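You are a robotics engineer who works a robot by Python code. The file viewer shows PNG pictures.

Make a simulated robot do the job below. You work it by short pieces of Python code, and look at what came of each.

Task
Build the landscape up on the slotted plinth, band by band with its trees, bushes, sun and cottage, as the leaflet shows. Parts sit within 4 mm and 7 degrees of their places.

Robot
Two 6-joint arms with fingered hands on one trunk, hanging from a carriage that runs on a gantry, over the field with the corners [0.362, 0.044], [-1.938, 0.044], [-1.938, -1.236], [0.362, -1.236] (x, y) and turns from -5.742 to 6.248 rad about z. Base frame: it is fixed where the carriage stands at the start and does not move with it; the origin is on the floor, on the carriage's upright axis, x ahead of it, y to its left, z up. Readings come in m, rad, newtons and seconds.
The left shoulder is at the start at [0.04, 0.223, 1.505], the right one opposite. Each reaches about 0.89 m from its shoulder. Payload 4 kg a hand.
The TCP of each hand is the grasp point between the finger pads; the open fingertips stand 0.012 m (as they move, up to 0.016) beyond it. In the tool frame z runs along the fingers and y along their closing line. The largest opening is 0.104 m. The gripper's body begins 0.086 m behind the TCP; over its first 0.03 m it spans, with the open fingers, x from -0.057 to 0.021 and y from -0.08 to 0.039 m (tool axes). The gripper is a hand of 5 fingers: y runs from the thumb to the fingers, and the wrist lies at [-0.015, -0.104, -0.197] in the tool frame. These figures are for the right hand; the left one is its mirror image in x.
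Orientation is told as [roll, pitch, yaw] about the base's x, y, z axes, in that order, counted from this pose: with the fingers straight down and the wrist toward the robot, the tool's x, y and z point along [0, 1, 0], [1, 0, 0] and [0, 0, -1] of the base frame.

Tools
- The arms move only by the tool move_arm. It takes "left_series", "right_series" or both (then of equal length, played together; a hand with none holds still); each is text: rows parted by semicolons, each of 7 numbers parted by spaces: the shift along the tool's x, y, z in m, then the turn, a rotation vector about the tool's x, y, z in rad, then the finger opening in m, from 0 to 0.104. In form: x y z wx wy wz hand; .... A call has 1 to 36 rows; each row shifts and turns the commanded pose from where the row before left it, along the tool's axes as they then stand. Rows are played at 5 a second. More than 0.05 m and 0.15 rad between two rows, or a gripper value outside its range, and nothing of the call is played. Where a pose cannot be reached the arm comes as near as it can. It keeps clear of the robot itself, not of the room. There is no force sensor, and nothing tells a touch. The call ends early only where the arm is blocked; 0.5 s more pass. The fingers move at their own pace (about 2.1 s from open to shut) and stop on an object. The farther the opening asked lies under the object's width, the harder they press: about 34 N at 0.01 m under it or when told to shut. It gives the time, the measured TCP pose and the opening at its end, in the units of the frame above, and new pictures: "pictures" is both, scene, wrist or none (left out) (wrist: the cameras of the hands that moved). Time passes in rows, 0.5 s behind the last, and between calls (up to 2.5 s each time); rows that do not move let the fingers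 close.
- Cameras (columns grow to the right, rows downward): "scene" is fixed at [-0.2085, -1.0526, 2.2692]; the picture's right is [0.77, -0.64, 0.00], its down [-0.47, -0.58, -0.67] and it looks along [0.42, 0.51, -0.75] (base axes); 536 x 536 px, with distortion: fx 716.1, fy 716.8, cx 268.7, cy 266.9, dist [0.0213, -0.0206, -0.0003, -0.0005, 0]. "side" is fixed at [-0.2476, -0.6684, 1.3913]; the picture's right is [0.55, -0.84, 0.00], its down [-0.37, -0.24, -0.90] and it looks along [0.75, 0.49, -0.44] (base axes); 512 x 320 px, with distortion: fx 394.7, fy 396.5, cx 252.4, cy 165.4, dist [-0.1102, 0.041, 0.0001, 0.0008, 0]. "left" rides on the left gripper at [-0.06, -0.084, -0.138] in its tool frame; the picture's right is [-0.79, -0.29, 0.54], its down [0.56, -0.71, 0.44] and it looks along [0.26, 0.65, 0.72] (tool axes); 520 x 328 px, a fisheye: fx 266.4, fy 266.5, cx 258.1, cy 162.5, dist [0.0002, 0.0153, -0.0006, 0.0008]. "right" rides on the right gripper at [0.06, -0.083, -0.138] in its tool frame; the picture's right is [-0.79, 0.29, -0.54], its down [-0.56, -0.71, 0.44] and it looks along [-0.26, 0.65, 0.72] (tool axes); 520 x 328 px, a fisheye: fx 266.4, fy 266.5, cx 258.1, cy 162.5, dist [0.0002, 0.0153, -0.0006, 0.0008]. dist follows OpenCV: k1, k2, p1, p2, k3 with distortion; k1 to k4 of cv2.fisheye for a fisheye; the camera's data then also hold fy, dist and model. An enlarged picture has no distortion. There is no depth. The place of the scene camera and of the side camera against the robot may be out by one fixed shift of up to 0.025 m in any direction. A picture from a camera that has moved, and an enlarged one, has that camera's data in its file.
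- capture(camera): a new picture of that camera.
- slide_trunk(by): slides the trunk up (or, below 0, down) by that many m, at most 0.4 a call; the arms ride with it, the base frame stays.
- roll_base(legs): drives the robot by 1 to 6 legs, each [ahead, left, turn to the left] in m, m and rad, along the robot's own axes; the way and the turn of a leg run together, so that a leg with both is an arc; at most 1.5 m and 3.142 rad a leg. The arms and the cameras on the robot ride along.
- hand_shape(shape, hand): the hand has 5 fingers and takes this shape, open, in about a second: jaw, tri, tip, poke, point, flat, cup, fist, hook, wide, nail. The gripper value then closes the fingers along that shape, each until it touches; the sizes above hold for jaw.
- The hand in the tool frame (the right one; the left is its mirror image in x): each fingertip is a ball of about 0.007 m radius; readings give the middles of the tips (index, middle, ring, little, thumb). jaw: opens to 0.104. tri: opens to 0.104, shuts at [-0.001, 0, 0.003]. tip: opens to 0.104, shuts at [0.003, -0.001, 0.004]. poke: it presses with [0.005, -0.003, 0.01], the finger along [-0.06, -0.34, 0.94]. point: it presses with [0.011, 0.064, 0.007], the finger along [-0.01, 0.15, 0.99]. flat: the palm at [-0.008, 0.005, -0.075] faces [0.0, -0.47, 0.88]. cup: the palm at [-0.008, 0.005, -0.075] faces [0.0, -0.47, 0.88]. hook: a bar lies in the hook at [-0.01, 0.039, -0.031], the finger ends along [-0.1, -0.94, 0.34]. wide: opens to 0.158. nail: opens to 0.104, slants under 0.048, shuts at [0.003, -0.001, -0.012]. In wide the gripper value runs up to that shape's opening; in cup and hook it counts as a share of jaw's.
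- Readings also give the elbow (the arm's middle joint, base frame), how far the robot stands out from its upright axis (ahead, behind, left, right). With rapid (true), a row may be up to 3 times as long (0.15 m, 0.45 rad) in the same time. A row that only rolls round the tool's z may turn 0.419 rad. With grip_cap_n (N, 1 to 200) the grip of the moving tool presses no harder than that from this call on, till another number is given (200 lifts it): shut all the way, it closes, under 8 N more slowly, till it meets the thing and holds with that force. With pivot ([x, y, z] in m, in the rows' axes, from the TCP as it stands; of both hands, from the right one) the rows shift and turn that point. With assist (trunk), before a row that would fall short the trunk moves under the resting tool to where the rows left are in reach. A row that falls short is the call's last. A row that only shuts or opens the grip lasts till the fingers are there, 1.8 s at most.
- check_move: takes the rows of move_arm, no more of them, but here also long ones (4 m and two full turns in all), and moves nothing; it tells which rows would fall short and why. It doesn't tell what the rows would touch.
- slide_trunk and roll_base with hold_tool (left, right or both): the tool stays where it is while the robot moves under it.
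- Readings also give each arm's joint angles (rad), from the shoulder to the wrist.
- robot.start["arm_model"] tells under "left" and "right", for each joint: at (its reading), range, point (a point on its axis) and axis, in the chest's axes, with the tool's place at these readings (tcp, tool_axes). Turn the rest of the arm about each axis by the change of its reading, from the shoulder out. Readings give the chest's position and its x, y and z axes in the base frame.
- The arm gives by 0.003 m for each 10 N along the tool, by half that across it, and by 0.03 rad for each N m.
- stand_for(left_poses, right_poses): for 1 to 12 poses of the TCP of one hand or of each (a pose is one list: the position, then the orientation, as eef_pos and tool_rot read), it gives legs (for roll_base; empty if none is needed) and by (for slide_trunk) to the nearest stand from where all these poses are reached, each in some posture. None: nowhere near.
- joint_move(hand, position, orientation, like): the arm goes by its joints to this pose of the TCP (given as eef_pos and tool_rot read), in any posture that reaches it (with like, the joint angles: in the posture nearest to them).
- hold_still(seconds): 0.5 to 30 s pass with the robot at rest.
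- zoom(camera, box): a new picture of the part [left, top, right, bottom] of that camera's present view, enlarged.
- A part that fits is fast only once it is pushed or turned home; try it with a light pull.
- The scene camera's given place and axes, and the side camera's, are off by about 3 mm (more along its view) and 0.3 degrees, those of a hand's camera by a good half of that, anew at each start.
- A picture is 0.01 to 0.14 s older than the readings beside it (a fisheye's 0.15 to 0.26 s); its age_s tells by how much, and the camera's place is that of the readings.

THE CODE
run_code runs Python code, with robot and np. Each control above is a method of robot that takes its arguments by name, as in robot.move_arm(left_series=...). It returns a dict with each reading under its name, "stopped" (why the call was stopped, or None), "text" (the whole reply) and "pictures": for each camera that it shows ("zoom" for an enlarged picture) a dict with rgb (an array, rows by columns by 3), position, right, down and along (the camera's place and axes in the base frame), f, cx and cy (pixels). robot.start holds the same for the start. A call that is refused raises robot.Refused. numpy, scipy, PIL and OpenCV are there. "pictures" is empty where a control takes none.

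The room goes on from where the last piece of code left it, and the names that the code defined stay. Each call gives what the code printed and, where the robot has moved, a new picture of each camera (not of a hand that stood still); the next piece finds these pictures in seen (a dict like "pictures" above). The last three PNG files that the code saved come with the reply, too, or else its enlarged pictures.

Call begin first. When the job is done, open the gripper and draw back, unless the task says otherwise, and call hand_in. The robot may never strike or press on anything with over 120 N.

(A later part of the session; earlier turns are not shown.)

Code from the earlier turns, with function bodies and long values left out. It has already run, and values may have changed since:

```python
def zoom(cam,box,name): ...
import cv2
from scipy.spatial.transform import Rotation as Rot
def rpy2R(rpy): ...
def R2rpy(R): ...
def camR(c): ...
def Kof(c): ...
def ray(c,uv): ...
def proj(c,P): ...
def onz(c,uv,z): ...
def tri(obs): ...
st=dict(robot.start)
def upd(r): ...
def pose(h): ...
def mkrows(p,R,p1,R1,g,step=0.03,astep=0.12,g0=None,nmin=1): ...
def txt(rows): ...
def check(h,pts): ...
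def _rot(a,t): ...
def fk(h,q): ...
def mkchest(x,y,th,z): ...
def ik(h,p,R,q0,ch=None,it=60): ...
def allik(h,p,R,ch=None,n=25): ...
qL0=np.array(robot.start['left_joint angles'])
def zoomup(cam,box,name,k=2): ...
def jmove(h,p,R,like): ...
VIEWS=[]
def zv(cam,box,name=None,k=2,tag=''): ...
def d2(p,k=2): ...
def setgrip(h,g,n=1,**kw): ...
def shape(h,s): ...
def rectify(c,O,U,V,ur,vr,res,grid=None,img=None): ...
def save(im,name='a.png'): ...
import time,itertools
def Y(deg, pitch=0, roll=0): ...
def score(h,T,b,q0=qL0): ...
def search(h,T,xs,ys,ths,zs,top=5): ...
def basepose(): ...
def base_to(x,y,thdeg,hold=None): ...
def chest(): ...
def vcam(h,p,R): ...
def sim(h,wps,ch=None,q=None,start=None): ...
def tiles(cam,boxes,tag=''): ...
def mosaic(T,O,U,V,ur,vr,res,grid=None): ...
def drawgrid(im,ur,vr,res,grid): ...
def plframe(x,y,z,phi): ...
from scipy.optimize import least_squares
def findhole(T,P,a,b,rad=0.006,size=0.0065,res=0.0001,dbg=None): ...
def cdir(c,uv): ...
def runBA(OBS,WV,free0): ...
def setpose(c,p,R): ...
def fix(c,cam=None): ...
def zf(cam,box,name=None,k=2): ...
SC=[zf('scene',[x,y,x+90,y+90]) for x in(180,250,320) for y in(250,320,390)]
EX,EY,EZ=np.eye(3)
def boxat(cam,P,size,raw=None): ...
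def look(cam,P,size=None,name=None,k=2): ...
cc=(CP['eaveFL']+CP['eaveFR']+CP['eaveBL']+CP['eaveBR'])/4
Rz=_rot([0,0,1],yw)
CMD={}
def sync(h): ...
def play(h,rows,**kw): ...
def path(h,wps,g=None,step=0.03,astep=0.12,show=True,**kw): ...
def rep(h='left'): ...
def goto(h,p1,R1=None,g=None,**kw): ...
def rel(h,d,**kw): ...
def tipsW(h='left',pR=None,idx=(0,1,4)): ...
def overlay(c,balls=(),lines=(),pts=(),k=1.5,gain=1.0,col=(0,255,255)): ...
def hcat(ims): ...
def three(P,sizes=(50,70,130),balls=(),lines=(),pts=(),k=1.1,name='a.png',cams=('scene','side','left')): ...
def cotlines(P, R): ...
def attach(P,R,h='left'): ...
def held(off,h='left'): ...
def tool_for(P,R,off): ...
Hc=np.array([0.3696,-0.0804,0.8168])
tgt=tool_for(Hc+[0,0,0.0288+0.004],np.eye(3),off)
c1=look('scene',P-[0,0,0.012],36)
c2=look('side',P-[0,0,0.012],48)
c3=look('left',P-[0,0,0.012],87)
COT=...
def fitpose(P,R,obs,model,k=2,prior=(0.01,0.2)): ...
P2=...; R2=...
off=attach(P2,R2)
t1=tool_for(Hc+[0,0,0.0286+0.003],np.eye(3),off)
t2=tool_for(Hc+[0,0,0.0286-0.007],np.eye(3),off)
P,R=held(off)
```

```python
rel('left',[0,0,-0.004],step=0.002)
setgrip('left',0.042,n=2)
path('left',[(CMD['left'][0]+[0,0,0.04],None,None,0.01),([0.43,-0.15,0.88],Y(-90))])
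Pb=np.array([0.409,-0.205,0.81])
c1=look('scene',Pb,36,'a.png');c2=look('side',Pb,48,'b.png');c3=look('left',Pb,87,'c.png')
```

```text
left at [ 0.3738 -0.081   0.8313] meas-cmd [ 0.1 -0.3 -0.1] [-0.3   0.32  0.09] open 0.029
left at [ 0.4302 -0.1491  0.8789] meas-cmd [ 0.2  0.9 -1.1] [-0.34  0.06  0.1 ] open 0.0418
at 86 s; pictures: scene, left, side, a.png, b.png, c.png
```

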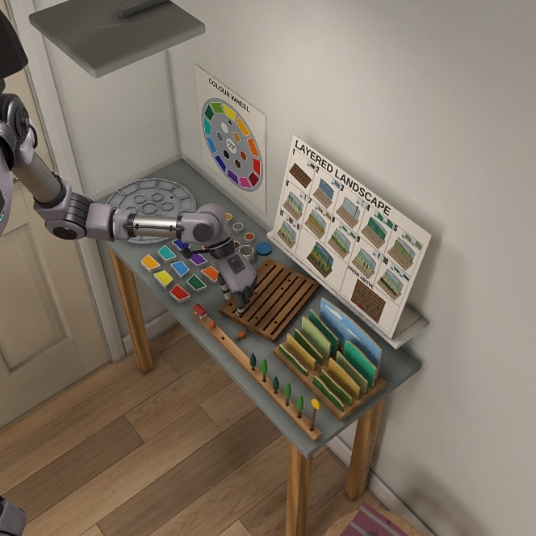

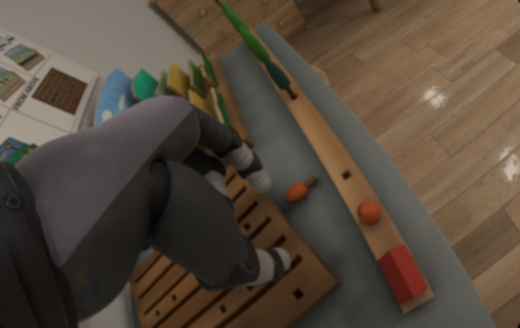

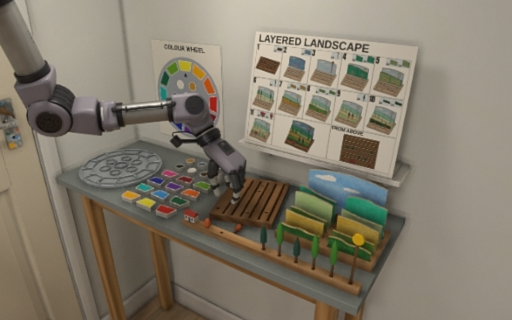

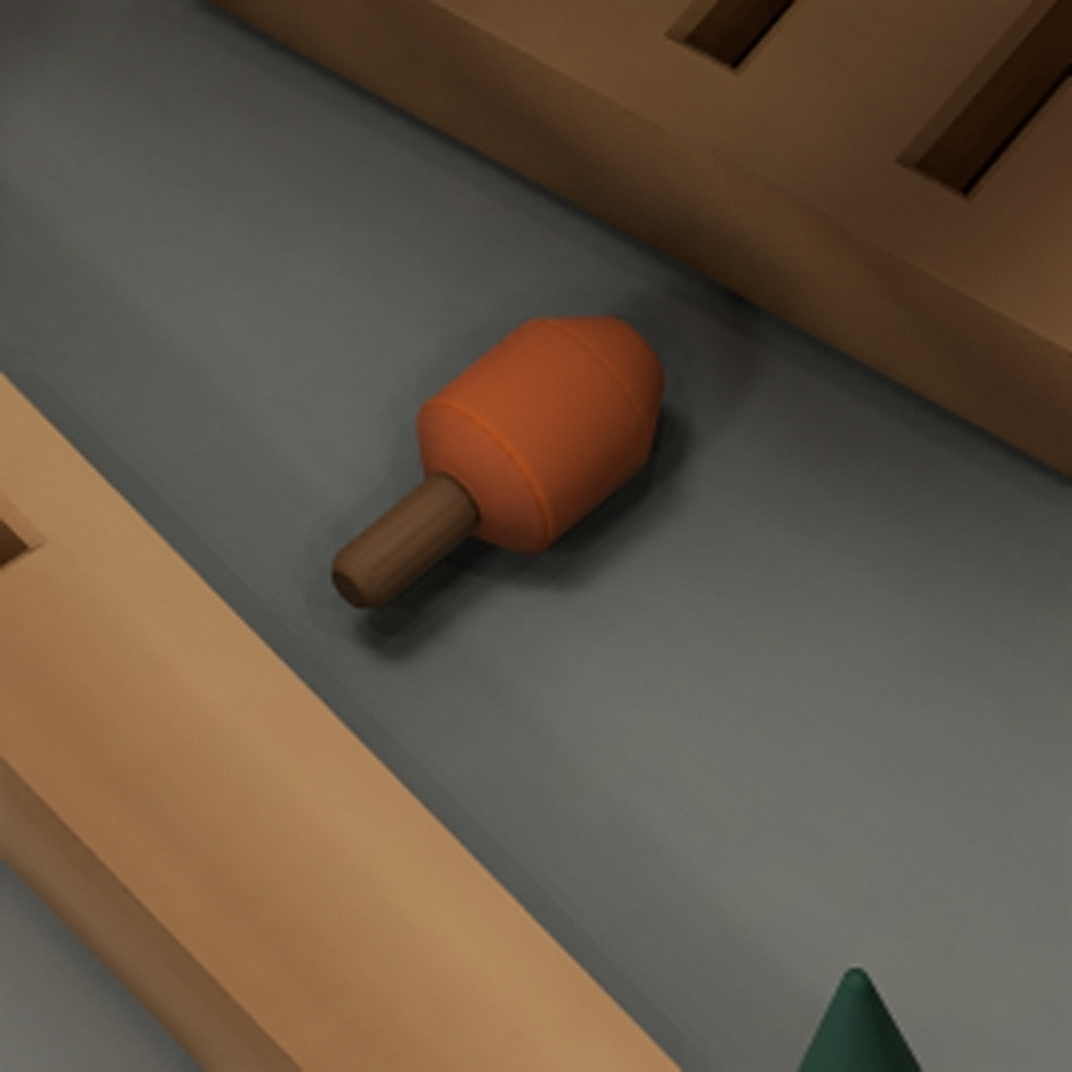

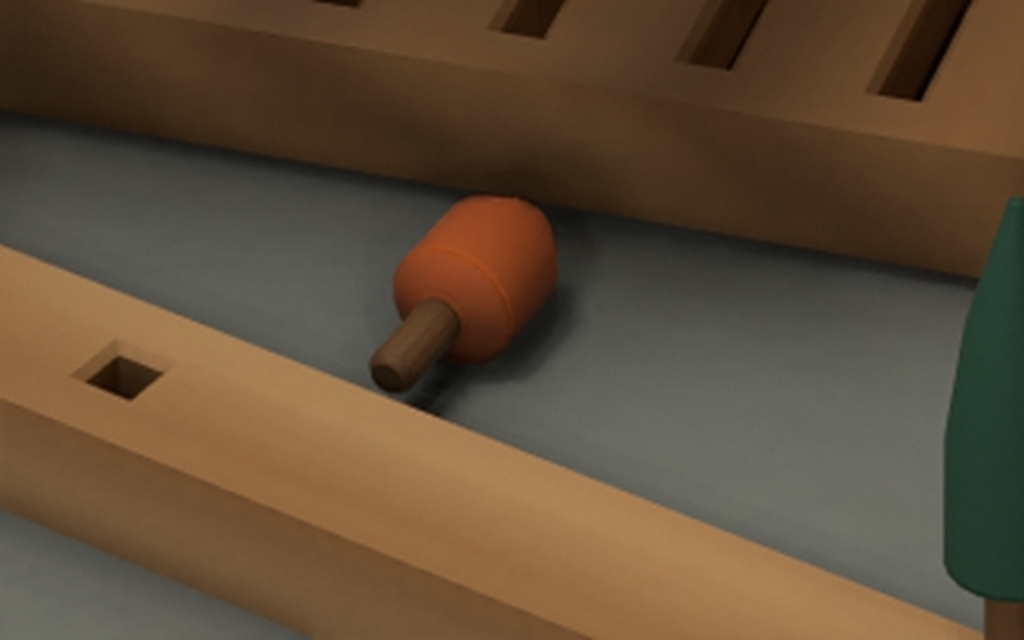

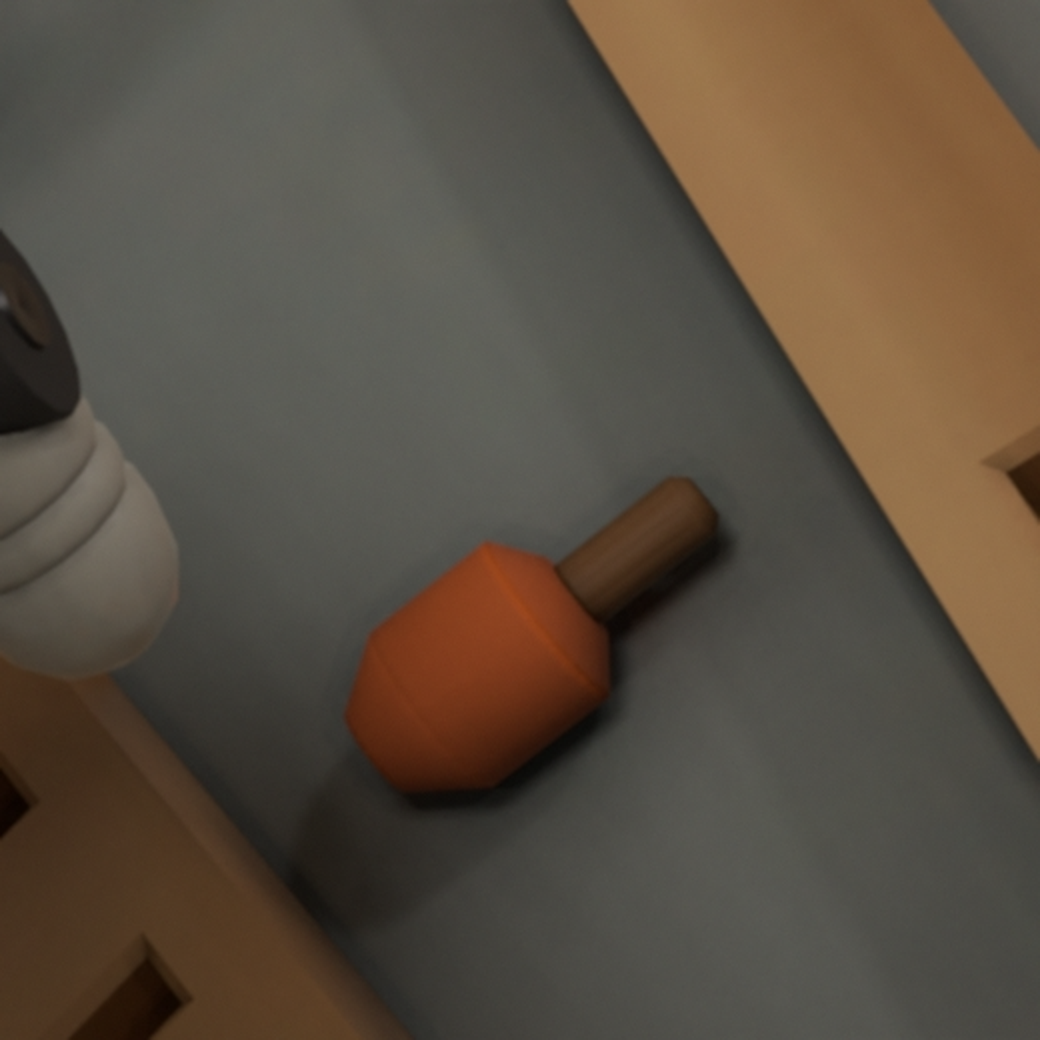

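```python
tipP,e=tri([(c1,d2((348,587))),(c2,d2((388,377)))]);print(tipP,e,tri([(c1,d2((348,587))),(c2,d2((388,377))),(c3,d2((698,497)))]))
zb=tipP[2]
Q={n:onz(c3,d2(uv),zb) for n,uv in dict(tip=(698,497),top=(374,756),lo1=(487,543),lo2=(611,697),up1=(370,634),up2=(494,789),top1=(345,716),top2=(404,793),st1=(556,566),st2=(601,622)).items()}
ax=(Q['top']-Q['tip']);ax/=np.linalg.norm(ax);pe=np.cross(EZ,ax);print(ax,np.degrees(np.arctan2(ax[1],ax[0])))
for n in Q: print(n,np.round([(Q[n]-Q['tip'])@ax*1000,(Q[n]-Q['tip'])@pe*1000],1))
def revlines(c,P,ax,prof,rings=True):
    ax=np.array(ax)/np.linalg.norm(ax);v=P+ax*prof[-1][0]/2000-c['position'];e1=np.cross(ax,v);e1/=np.linalg.norm(e1);e2=np.cross(ax,e1);L=[]
    for sgn in(1,-1): L.append(np.array([P+ax*s/1000+sgn*e1*r/1000 for s,r in prof]))
    t=np.linspace(0,2*np.pi,30)
    if rings:
        for s,r in (prof[0],prof[-1]): L.append(P+ax*s/1000+r/1000*(np.outer(np.cos(t),e1)+np.outer(np.sin(t),e2)))
    return L
```

```text
[ 0.3935 -0.1964  0.8092] [0.0001, 0.0001] (array([ 0.3939, -0.1966,  0.8095]), [0.0005, 0.0005, 0.0009])
[0.9918 0.1277 0.    ] 7.336777173898787
tip [0. 0.]
top [33.5  0. ]
lo1 [15.9 -9.2]
lo2 [15.   9.3]
up1 [28.3 -9.5]
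up2 [26.8  9.3]
top1 [33.8 -4.8]
top2 [33.1  4.5]
st1 [12.4 -3.3]
st2 [12.1  3.4]
at 86 s; pictures: none, as the robot has not moved
```

```python
BUSH=[(0,2.2),(0.8,3),(13,3),(13,4.5),(16,8.25),(28,8.25),(34,4.2)]
# pinch frame for tip shape at 16.5 mm: columns = lateral, pinch line, down (tool coords)
def pinchframe(ti,th):
    ti=np.array(ti);th=np.array(th);y=ti-th;y/=np.linalg.norm(y);x=np.cross(y,EZ);x/=np.linalg.norm(x);return (ti+th)/2,np.c_[x,y,np.cross(x,y)]
mid,F=pinchframe([-0.0068,0.0145,0.0042],[0.0002,-0.0155,0.003]);print(mid,F)
def toolpose(P,Rp,mid,F): 
    Rt=Rp@F.T;return np.array(P)-Rt@mid,Rt
axb=np.array([np.cos(np.radians(7.3)),np.sin(np.radians(7.3)),0])
Pg=np.array([0.3935,-0.1964,0.8105])+axb*0.0225
for al in(22,-22):
    Rp=Y(-82.7,0,al);print(al,Rp[:,2])
Rp=Y(-82.7,0,-22)
pick=toolpose(Pg,Rp,mid,F)
Hb=np.array([0.3696,-0.1765,0.8168])
for yaw in(-90,-70,-50,-30):
    place=toolpose(Hb+[0,0,0.025],Y(yaw,0,68),mid,F)
    print(yaw,sim('left',[(pick[0]+[0,0,0.05],pick[1]),pick,(pick[0]+[0,0,0.08],pick[1]),(place[0]+[0,0,0.06],place[1]),place]))
```

```text
[-0.0033 -0.0005  0.0036] [[ 0.9738 -0.2271  0.0088]
 [ 0.2272  0.9731 -0.0379]
 [-0.      0.0389  0.9992]]
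22 [ 0.3716  0.0476 -0.9272]
-22 [-0.3716 -0.0476 -0.9272]
-90 [(0.104, 0.63, 0.0), (0.079, 0.61, 0.0), (0.1, 0.63, 0.0001), (0.001, 0.14, 0.0303), (0.049, 0.17, 0.0)]
-70 [(0.104, 0.63, 0.0), (0.079, 0.61, 0.0), (0.1, 0.63, 0.0001), (0.038, 0.16, 0.0001), (0.083, 0.27, 0.0001)]
-50 [(0.104, 0.63, 0.0), (0.079, 0.61, 0.0), (0.1, 0.63, 0.0001), (0.067, 0.11, 0.0001), (0.058, 0.16, 0.0001)]
-30 [(0.104, 0.63, 0.0), (0.079, 0.61, 0.0), (0.1, 0.63, 0.0001), (0.065, 0.07, 0.0001), (0.005, 0.0, 0.0961)]
at 86 s; pictures: none, as the robot has not moved
```

```python
OFFS=np.array([0.0003,-0.0003,0])   # what to add to a wanted place to get the command
path('left',[(pick[0]+[0,0,0.05],pick[1],0.03),(pick[0]+OFFS+[0,0,0.012],pick[1],None,0.012),(pick[0]+OFFS+[0,0,0.001],pick[1],None,0.004)])
tw=tipsW(idx=(0,4));print(tw,tw.mean(0),Pg)
V=three(tw.mean(0),sizes=(45,60,110),balls=[(t,0.007) for t in tw])
```

```text
left at [ 0.4211 -0.1919  0.8153] meas-cmd [0.6 1.  1.7] [-0.27 -0.09  0.25] open 0.029
[[ 0.4211 -0.2153  0.8135]
 [ 0.4119 -0.1714  0.8133]] [ 0.4165 -0.1934  0.8134] [ 0.4158 -0.1935  0.8105]
at 89 s; pictures: scene, left, side, a.png
```

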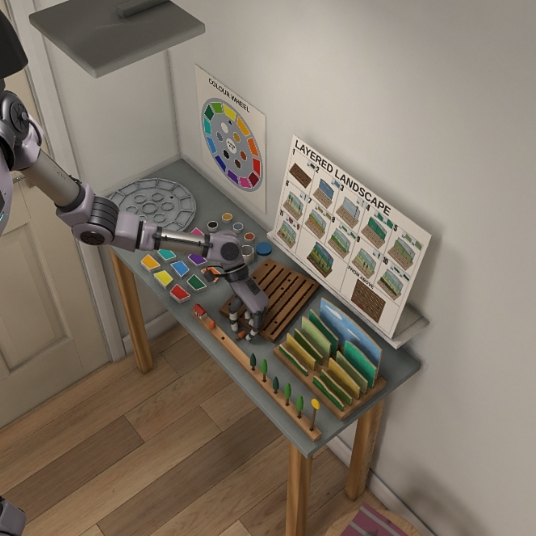

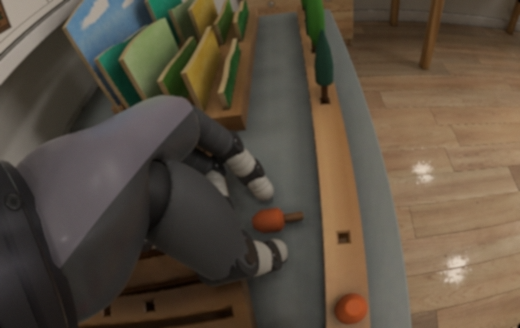

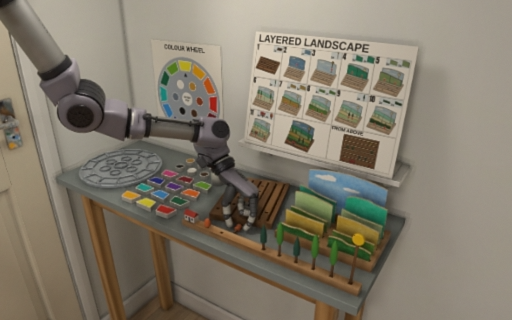

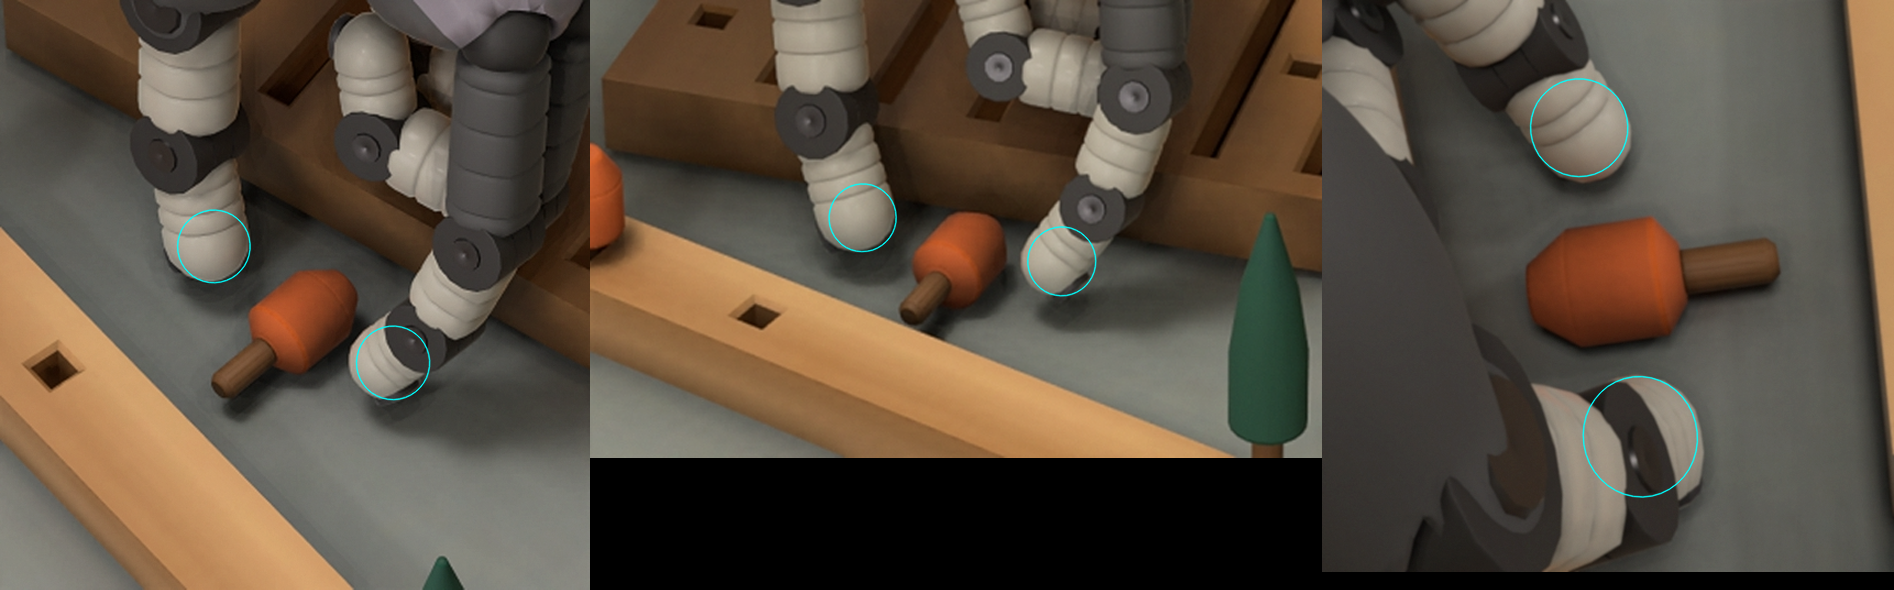

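```python
rel('left',[0.0005,-0.0003,-0.0025],g=0.024)
setgrip('left',0.0,n=2,grip_cap_n=5);print(st['left_opening'],np.array(st['left_fingertips'])[[0,4]])
offP=attach(np.array([0.3935,-0.1964,0.8097]),np.c_[-EZ,np.cross(axb,-EZ),axb])
rel('left',[0,0,0.03],step=0.008)
P,R=held(offP)
def showrev(P,ax,prof,sizes=(40,52,100),centre=None,k=1.15,name='a.png',cams=('scene','side','left'),extra=()):
    C=P+ax*prof[-1][0]/2000 if centre is None else centre
    V=[look(cn,C,s) for cn,s in zip(cams,sizes)]
    save(hcat([overlay(c,lines=revlines(c,P,ax,prof)+list(extra),k=k if c['cam']!='side' else k*1.25,gain=1.25) for c in V]),name);return V
V=showrev(P,R[:,2],BUSH)
```

```text
left at [ 0.4205 -0.1904  0.812 ] meas-cmd [-0.5  2.8  0.9] [-0.26  0.04  0.25] open 0.0256
0.0114 [[-0.0063  0.0111  0.0044]
 [ 0.0006 -0.0151  0.0028]]
left at [ 0.4212 -0.1934  0.8415] meas-cmd [ 0.2 -0.2  0.4] [-0.26  0.04  0.25] open 0.0114
at 93 s; pictures: scene, left, side, a.png
```

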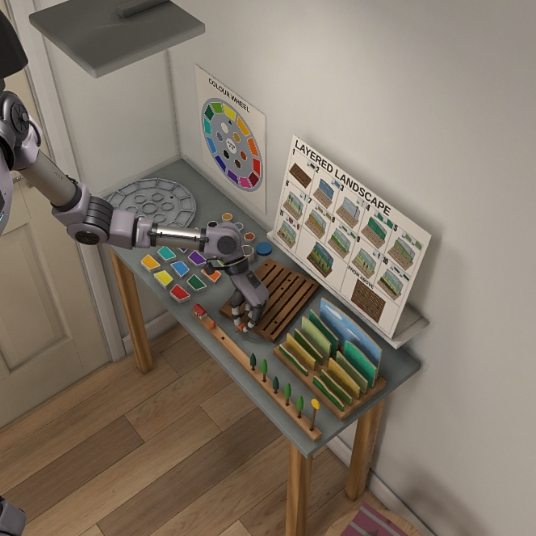

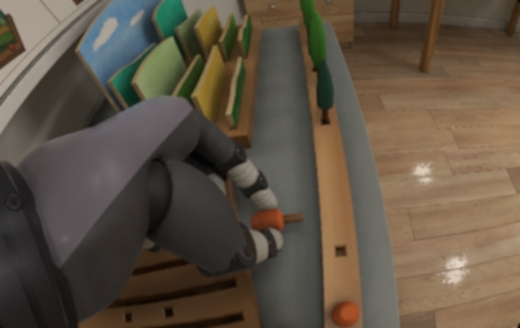

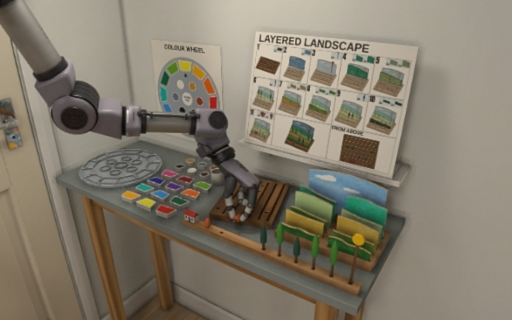

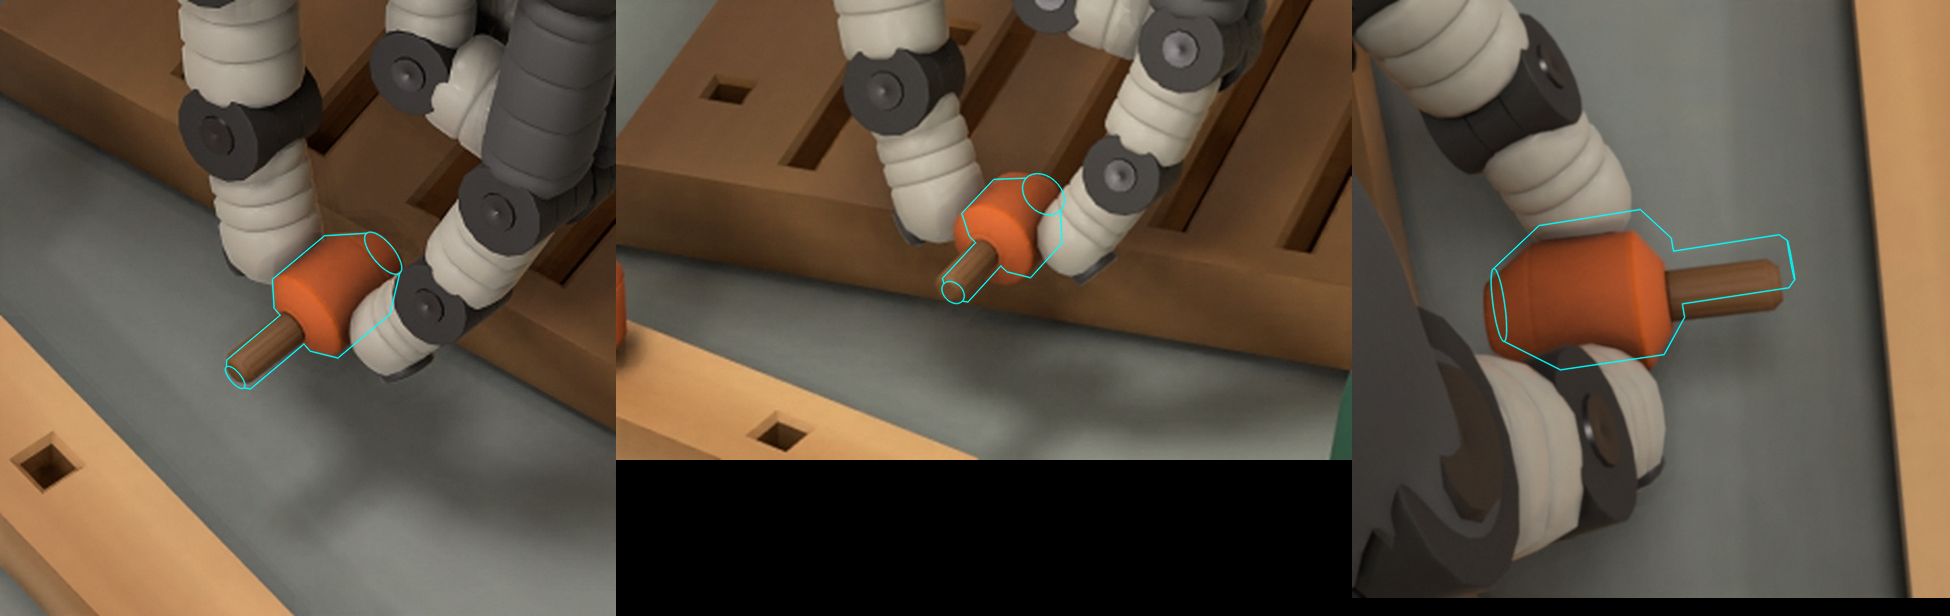

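```python
Ro=_rot(EZ,np.radians(7.3+20))
tg=tool_for(Hb+[0,0,0.006],Ro,offP)
wp=[(CMD['left'][0]+[-0.01,0,0.04],None),(tg[0]+[0,0,0.035],tg[1]),(tg[0],tg[1],None,0.008)]
print(sim('left',[(w[0],w[1] if w[1] is not None else CMD['left'][1]) for w in wp]))
```

```text
[(0.114, 0.63, 0.0001), (0.046, 0.16, 0.0001), (0.079, 0.24, 0.0)]
at 93 s; pictures: none, as the robot has not moved
```

```python
path('left',wp,astep=0.07)
upd(robot.hold_still(seconds=0.5));rep()
P,R=held(offP)
V=showrev(P,R[:,2],BUSH)
```

```text
!! ["left hand out of reach, approached as far as the arm can: row 15 (row 15: the arm would meet the robot's body; short by 0.002 m and 0.07 rad)", "left joints allow a turn about the tool's z of: [2.967, 0.0]", 'trunk travel left (down, up): [-0.708, 0.092]']
Traceback (most recent call last):
  File "code48", line 2, in <module>
    path('left',wp,astep=0.07)
    ~~~~^^^^^^^^^^^^^^^^^^^^^^
  File "code35", line 21, in path
    r=play(h,rows,**kw)
  File "code35", line 14, in play
    print('!!',[l for l in r['text'].split('\n') if ':' not in l[:28] or 'reach' in l or 'block' in l]);sync(h);raise RuntimeError('move ended early')
                                                                                                                ^^^^^^^^^^^^^^^^^^^^^^^^^^^^^^^^^^^^^^
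RuntimeError: move ended early
at 96 s; pictures: scene, left, side
```

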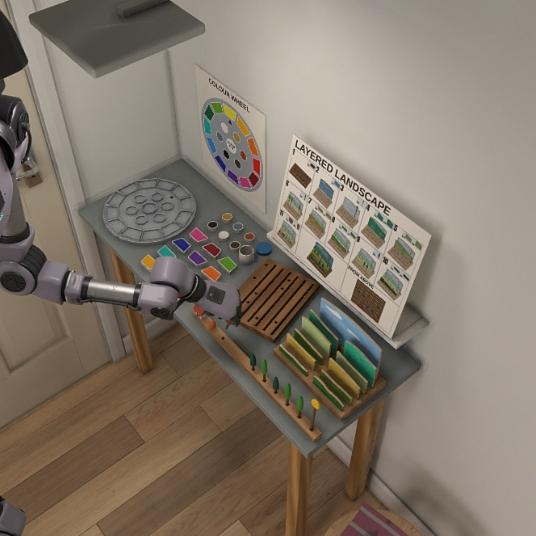

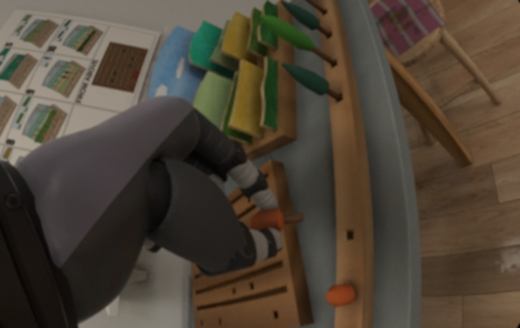

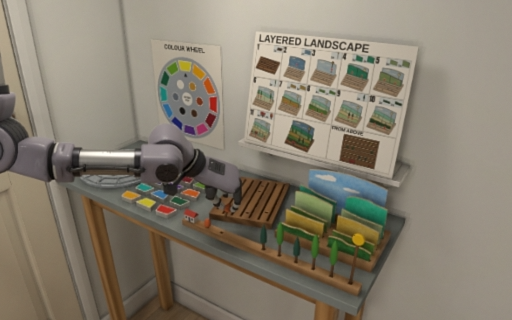

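```python
print(st['left_joint angles'],st['left_elbow'],basepose())
def score(h,T,b,q0=qL0):
    ch=mkchest(b[0],b[1],np.radians(b[2]),b[3]);w=9;q=q0
    for p,R in T:
        s=ik(h,p,R,q,ch,it=30);q=s['q']
        if s['err']>1e-3: return -1
        w=min(w,s['sv']/0.1,s['marg']/0.3,(q[1]+0.15)/0.3)
        if w<0.3: return w
    return w
qn=np.array(st['left_joint angles'])
T=[CMD['left'],(tg[0]+[0,0,0.035],tg[1]),(tg[0]-[0,0,0.02],tg[1])]
res=[(score('left',T,b,qn),b) for b in itertools.product([-0.3,-0.25,-0.2,-0.15,-0.1],[-0.3,-0.2,-0.1,0.0],[-60,-45,-30,-15],[1.455])]
res.sort(key=lambda a:-a[0])
for a in res[:8]: print(round(float(a[0]),2),a[1])
```

```text
[-0.141, -0.201, 0.0, 1.595, -0.398, -0.672, -0.3] [0.0228, 0.0614, 1.1178] (np.float64(-0.1022), np.float64(-0.0316), np.float64(-0.7917620995455334), np.float64(1.4566))
0.89 (-0.1, -0.3, -30, 1.455)
0.87 (-0.15, -0.2, -45, 1.455)
0.81 (-0.15, -0.3, -30, 1.455)
0.81 (-0.2, -0.1, -60, 1.455)
0.8 (-0.2, -0.2, -45, 1.455)
0.74 (-0.2, -0.2, -30, 1.455)
0.74 (-0.15, -0.1, -60, 1.455)
0.73 (-0.2, -0.3, -30, 1.455)
at 96 s; pictures: none, as the robot has not moved
```

```python
_base_to=base_to
def base_to(x,y,thdeg,hold=None):
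    c0=chest();r=_base_to(x,y,thdeg,hold);c1_=chest()
    for h in CMD:
        sync(h)
    return r
base_to(-0.16,-0.18,-45,hold='left')
wp=[(tg[0]+[0,0,0.03],tg[1]),(tg[0],tg[1],None,0.008)]
print(sim('left',[(w[0],w[1]) for w in wp]));print(check('left',[(w[0],w[1]) for w in wp])[:200])
path('left',wp,astep=0.07)
upd(robot.hold_still(seconds=0.5));rep()
P,R=held(offP)
V=showrev(P,R[:,2],BUSH)
```

```text
base [ -0.159  -0.178 -44.757   1.457] left [0.3896, -0.1825, 0.8834] [0.402, -0.057, -1.065]
[(0.039, 0.5, 0.0), (0.088, 0.5, 0.0)]
every row is in reach
left fingertips at the last pose, as now bent (base frame): [[0.377, -0.187, 0.846], [0.324, -0.191, 0.879], [0.321, -0.186, 0.896], [0.319, -0.18, 0.911], [0.364, -0.164, 0.846]
left at [ 0.368 -0.177  0.852] meas-cmd [-0.5  0.4  1.6] [-0.33  0.1  -0.17] open 0.011
left at [ 0.3677 -0.177   0.8522] meas-cmd [-0.8  0.4  1.8] [-0.23  0.15 -0.17] open 0.011
at 103 s; pictures: scene, right, left, side, a.png
```

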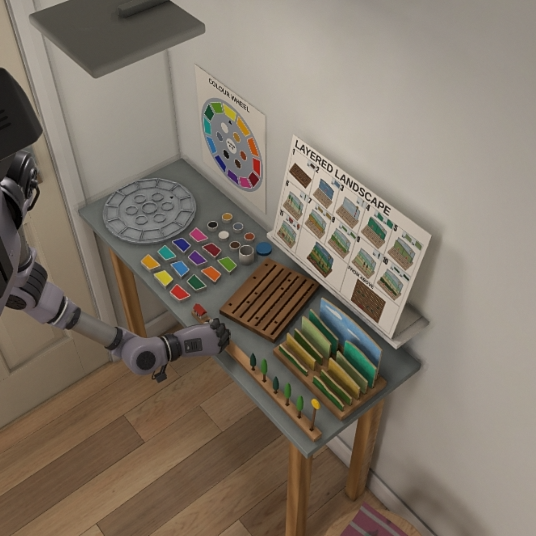

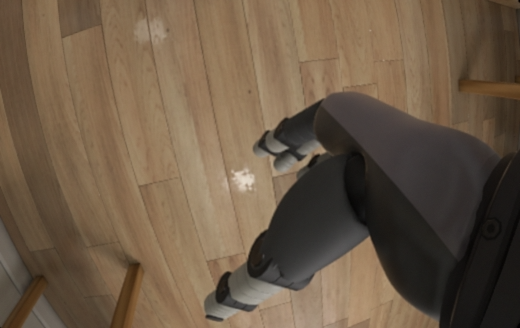

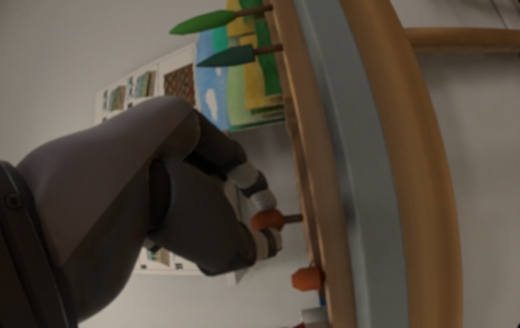

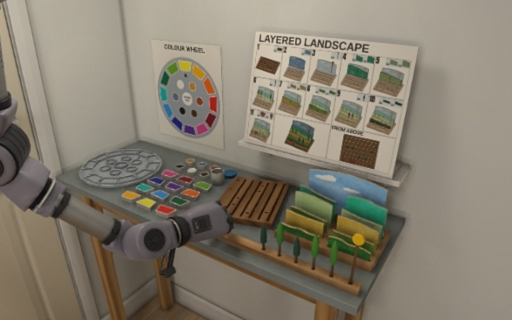

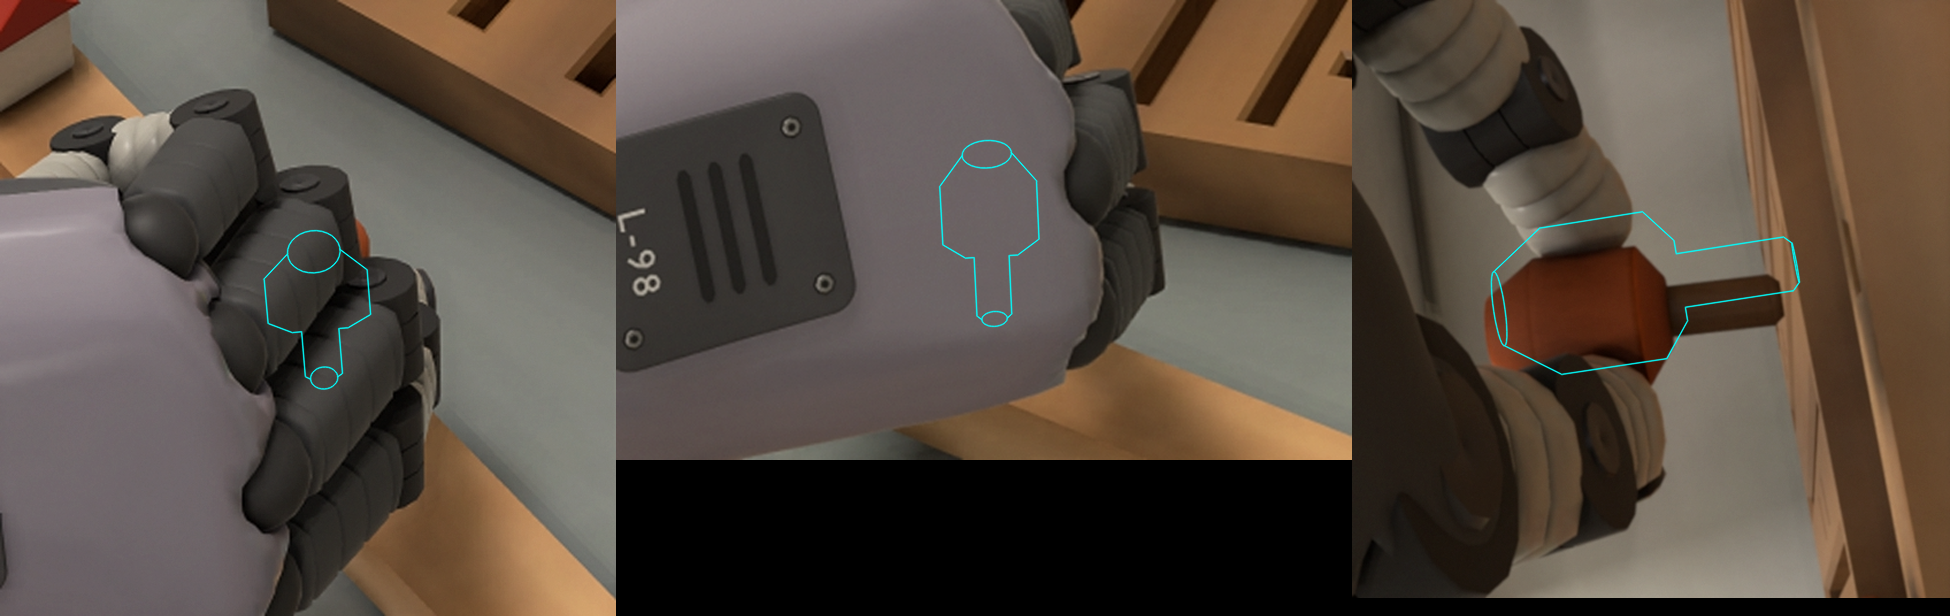

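```python
LV=[z for z in VIEWS if z['cam']=='left'][-2:]
def incam(c,centre,half=0.16,res=0.0004):
    # resample a view on a common pinhole grid in its own camera frame
    cc_=dict(c);cc_.update(position=np.zeros(3),right=EX,down=EY,along=EZ)
    return mosaic([cc_],np.array([centre[0],centre[1],1.]),EX,EY,(-half,half),(-half,half),res,0.02)
save(np.clip(np.hstack([incam(c,(0.07,0.2)) for c in LV])*1.5,0,255).astype(np.uint8))
for c in LV: print(c['box'],c['cx'],c['cy'],np.array(c['st']['left_fingertips'])[[0,4]].tolist())
```

```text
[229, 167, 329, 267] 149.7 -21.8 [[-0.0063, 0.0111, 0.0044], [0.0006, -0.0151, 0.0028]]
[229, 165, 329, 265] 149.9 -12.0 [[-0.0063, 0.0111, 0.0044], [0.0006, -0.0151, 0.0028]]
at 103 s; pictures: a.png
```

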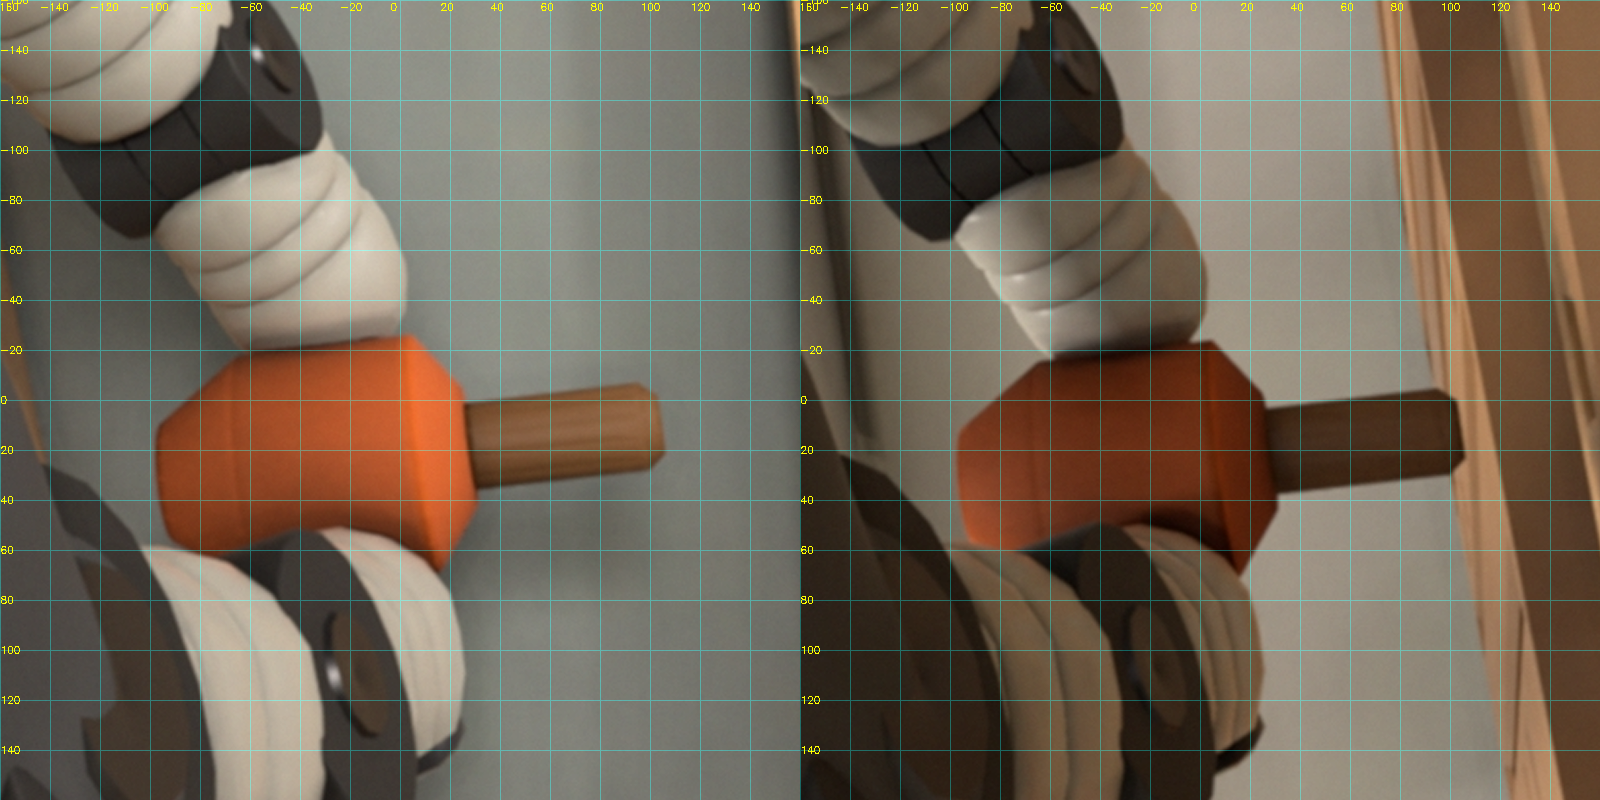

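```python
Vb=[fix(z) for z in VIEWS[-6:-3]];print([v['cam'] for v in Vb])
def crop(c,P,half,out=600,gain=1.3,lines=(),step=None):
    # enlarged crop about a 3D point, returned as a camera of its own
    u,v=proj(c,P)[0];hp=half/np.linalg.norm(np.array(P)-c['position'])*c['f'];k=out/(2*hp)
    M=np.array([[k,0,out/2-k*u],[0,k,out/2-k*v]]);im=cv2.warpAffine(c['rgb'],M,(out,out),flags=cv2.INTER_CUBIC)
    n=dict(c);n.update(rgb=im,f=c['f']*k,cx=c['cx']*k+M[0,2],cy=c['cy']*k+M[1,2]);return n
def ticks(im,step=50):
    im=np.ascontiguousarray(im)
    for x in range(step,im.shape[1],step):
        for y in range(step,im.shape[0],step): im[y,x-2:x+3]=(255,255,0);im[y-2:y+3,x]=(255,255,0)
    return im
P0=np.array([0.3935,-0.1964,0.8397])
C=[crop(c,P0+axb*0.015,0.024) for c in Vb]
save(hcat([overlay(c,k=1,gain=1.3) for c in C]),'a.png')
raw=fix(dict(robot.capture(camera='left')['pictures']['left'],cam='left'))
w1=zf('left',[180,0,330,150]);w2=zf('left',[250,198,380,328])
FIR=[(0,3),(30,3),(30,7),(32,8.3),(55,8.3),(83,0.5)]
Lr=[np.array([[0.3576,-0.0564,0.8168],[0.3576,-0.53,0.8168]]),np.array([[0.3816,-0.0564,0.8168],[0.3816,-0.53,0.8168]])]
save(hcat([overlay(c,lines=Lr+revlines(c,np.array([0.3696,-0.1285,0.8035]),EZ,BUSH)+revlines(c,np.array([0.3696,-0.2965,0.802]),EZ,FIR)+revlines(c,P,R[:,2],BUSH),k=1.8,gain=1.6) for c in(w1,w2)]),'b.png')
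```

```text
['scene', 'side', 'left']
at 103 s; pictures: a.png, b.png
```

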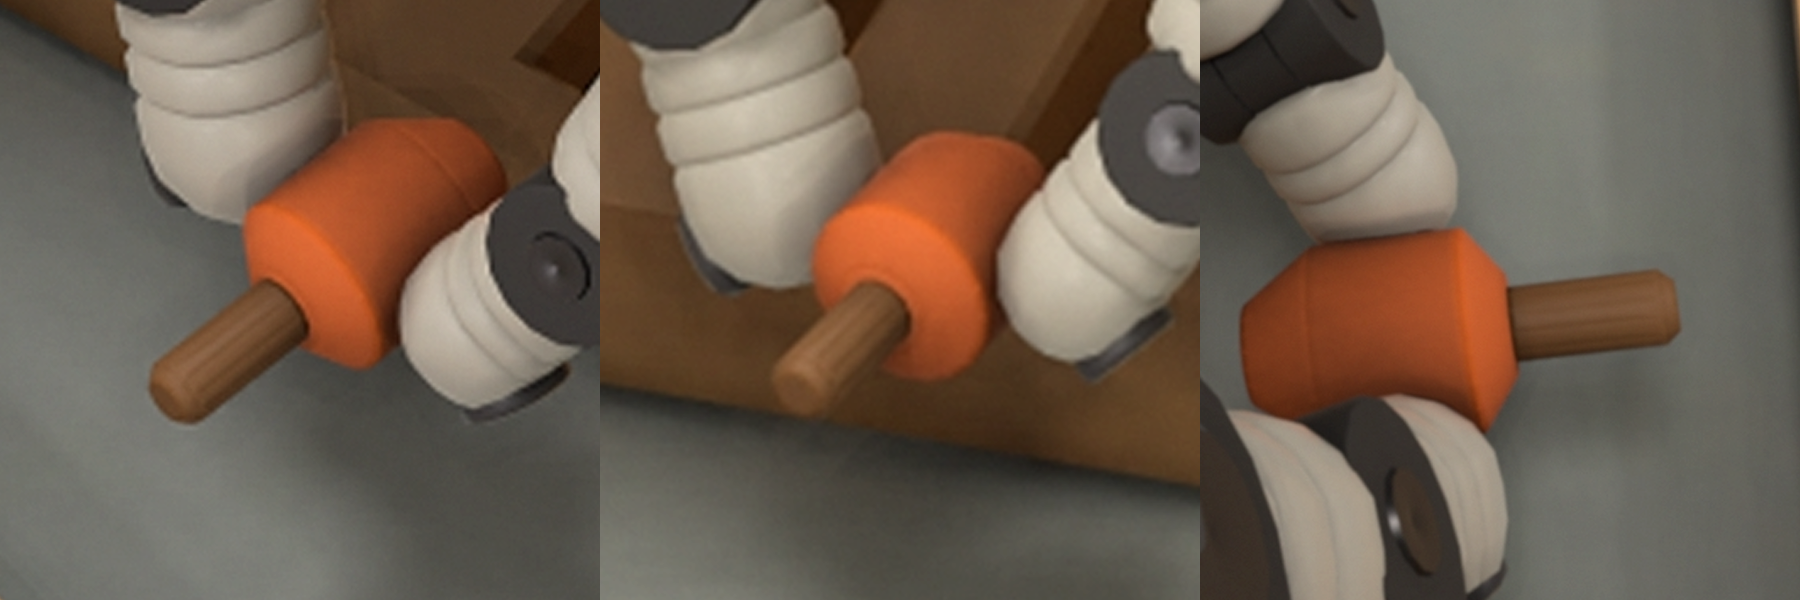

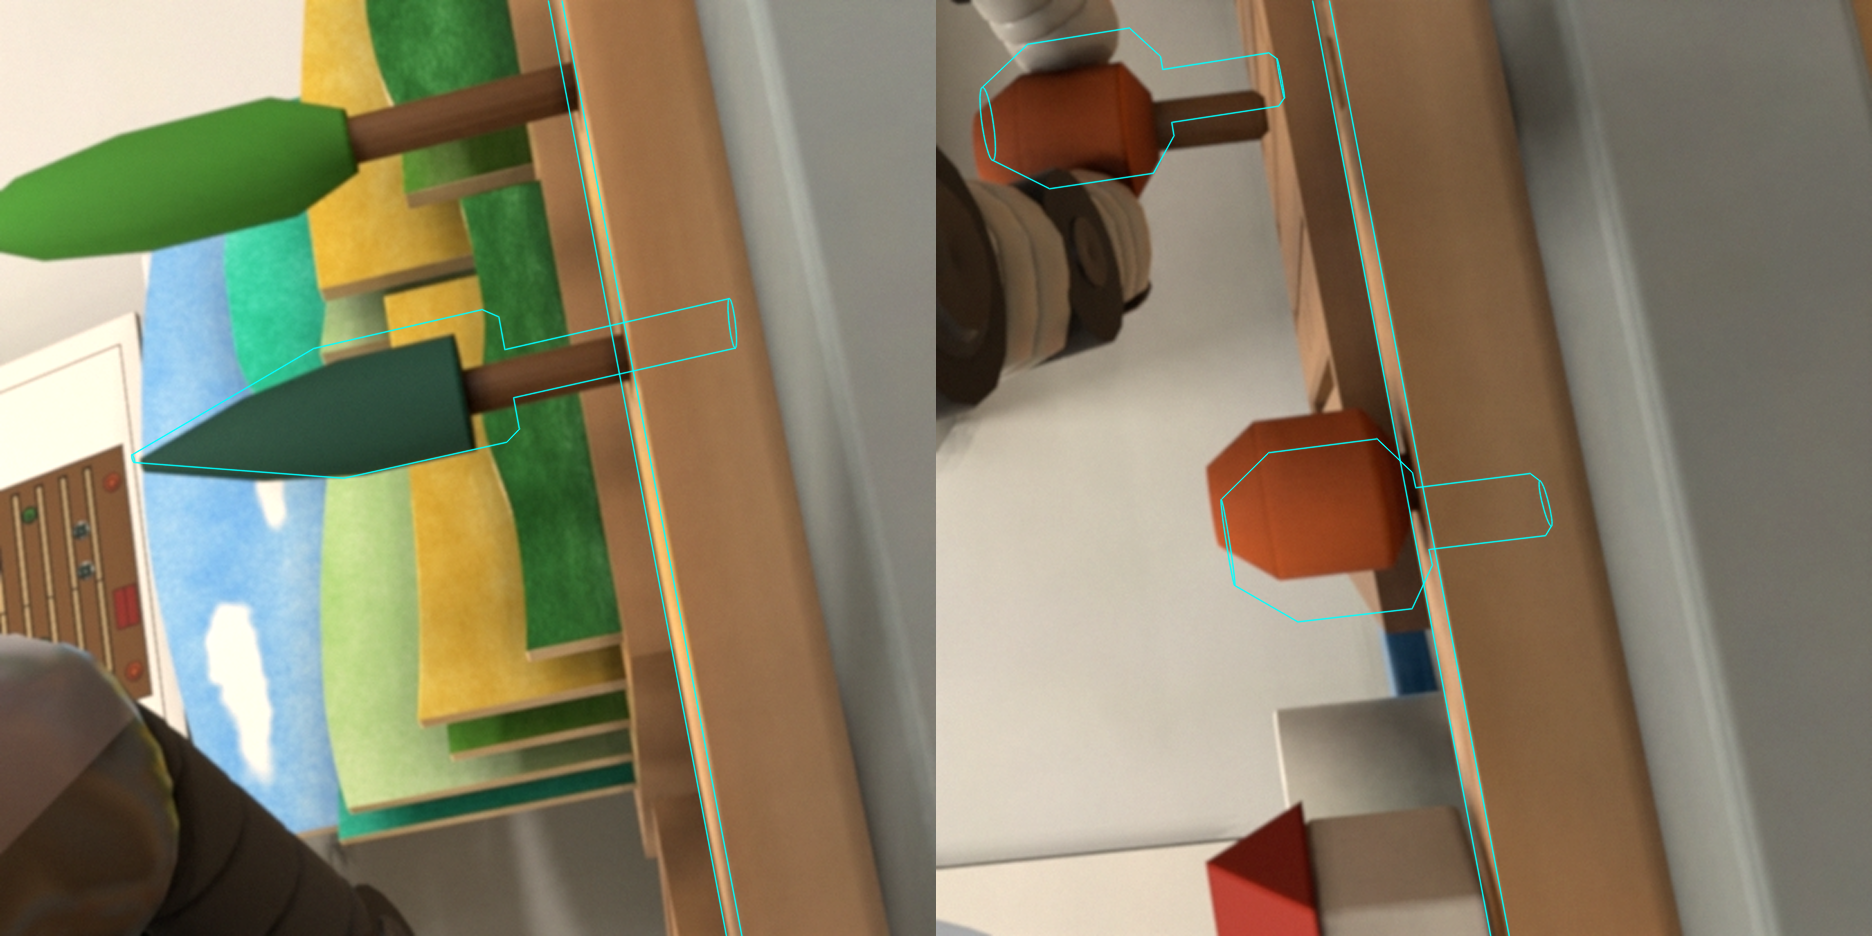

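```python
t0,e=tri([(C[0],(170,398)),(C[1],(797-600,388))]);j0,e2=tri([(C[0],(287,310)),(C[1],(884-600,312))]);print(t0,e,j0,e2,(j0-t0)/np.linalg.norm(j0-t0),np.linalg.norm(j0-t0))
cw=C[2]
dT=np.linalg.norm(t0-cw['position']);dJ=np.linalg.norm(j0-cw['position']);print(dT,dJ,proj(cw,t0),proj(cw,j0))
o,dd=ray(w2,d2((1269-936,114),1.8));T1=o+dd*dT
o,dd=ray(w2,d2((1155-936,125),1.8));J1=o+dd*dJ
print('tip now',T1,'axis',(J1-T1)/np.linalg.norm(J1-T1))
print('hole seen',tri([(w2,d2((1336-936,73),1.8)),(dict(position=Hb+[0,0,0.5],right=EX,down=-EY,along=-EZ,f=1,cx=0,cy=0),(0,0))]))
Hb2,sc_=findhole(SC,Hb-[0,0,0.0015],EX,EY,rad=0.004);print(Hb2,sc_)
```

```text
[ 0.3947 -0.1947  0.839 ] [0.0004, 0.0004] [ 0.4073 -0.1939  0.8388] [0.0002, 0.0002] [ 0.9979  0.0626 -0.0166] 0.012654159571302387
0.17270036738799874 0.1733692935114446 [[477.9197 295.5813]] [[314.8215 311.5363]]
tip now [ 0.3713 -0.1726  0.8247] axis [ 0.046  -0.0511  0.9976]
hole seen (array([ 0.3696, -0.1763,  0.8166]), [0.0002, 0.0002])
[ 0.3695 -0.1763  0.8153] 0.8792652
at 103 s; pictures: none, as the robot has not moved
```

```python
def frame_from_axis(ax,Rref):
    ax=np.array(ax)/np.linalg.norm(ax);z=Rref[:,2];v=np.cross(z,ax);s=np.linalg.norm(v)
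    return Rref if s<1e-9 else _rot(v/s,np.arctan2(s,z@ax))@Rref
Hb=np.array([0.3695,-0.1763,0.8168])
offP=attach(T1,frame_from_axis([0.035,-0.05,1],Ro))
tg=tool_for(Hb+[0,0,0.002],Ro,offP)
path('left',[(tg[0],tg[1],None,0.003)])
w2=zf('left',[250,170,340,260]);P,R=held(offP)
def sq(P,a_,b_,h): return np.array([P+a_*h*i+b_*h*j for i,j in[(1,1),(1,-1),(-1,-1),(-1,1),(1,1)]])
save(overlay(w2,lines=[sq(Hb,EX,EY,0.0043)]+revlines(w2,P,R[:,2],BUSH),k=1.8,gain=1.6))
```

```text
left at [ 0.3657 -0.1796  0.8453] meas-cmd [-0.1  0.2  0.7] [ 0.01  0.05 -0.11] open 0.011
at 105 s; pictures: scene, left, side, a.png
```

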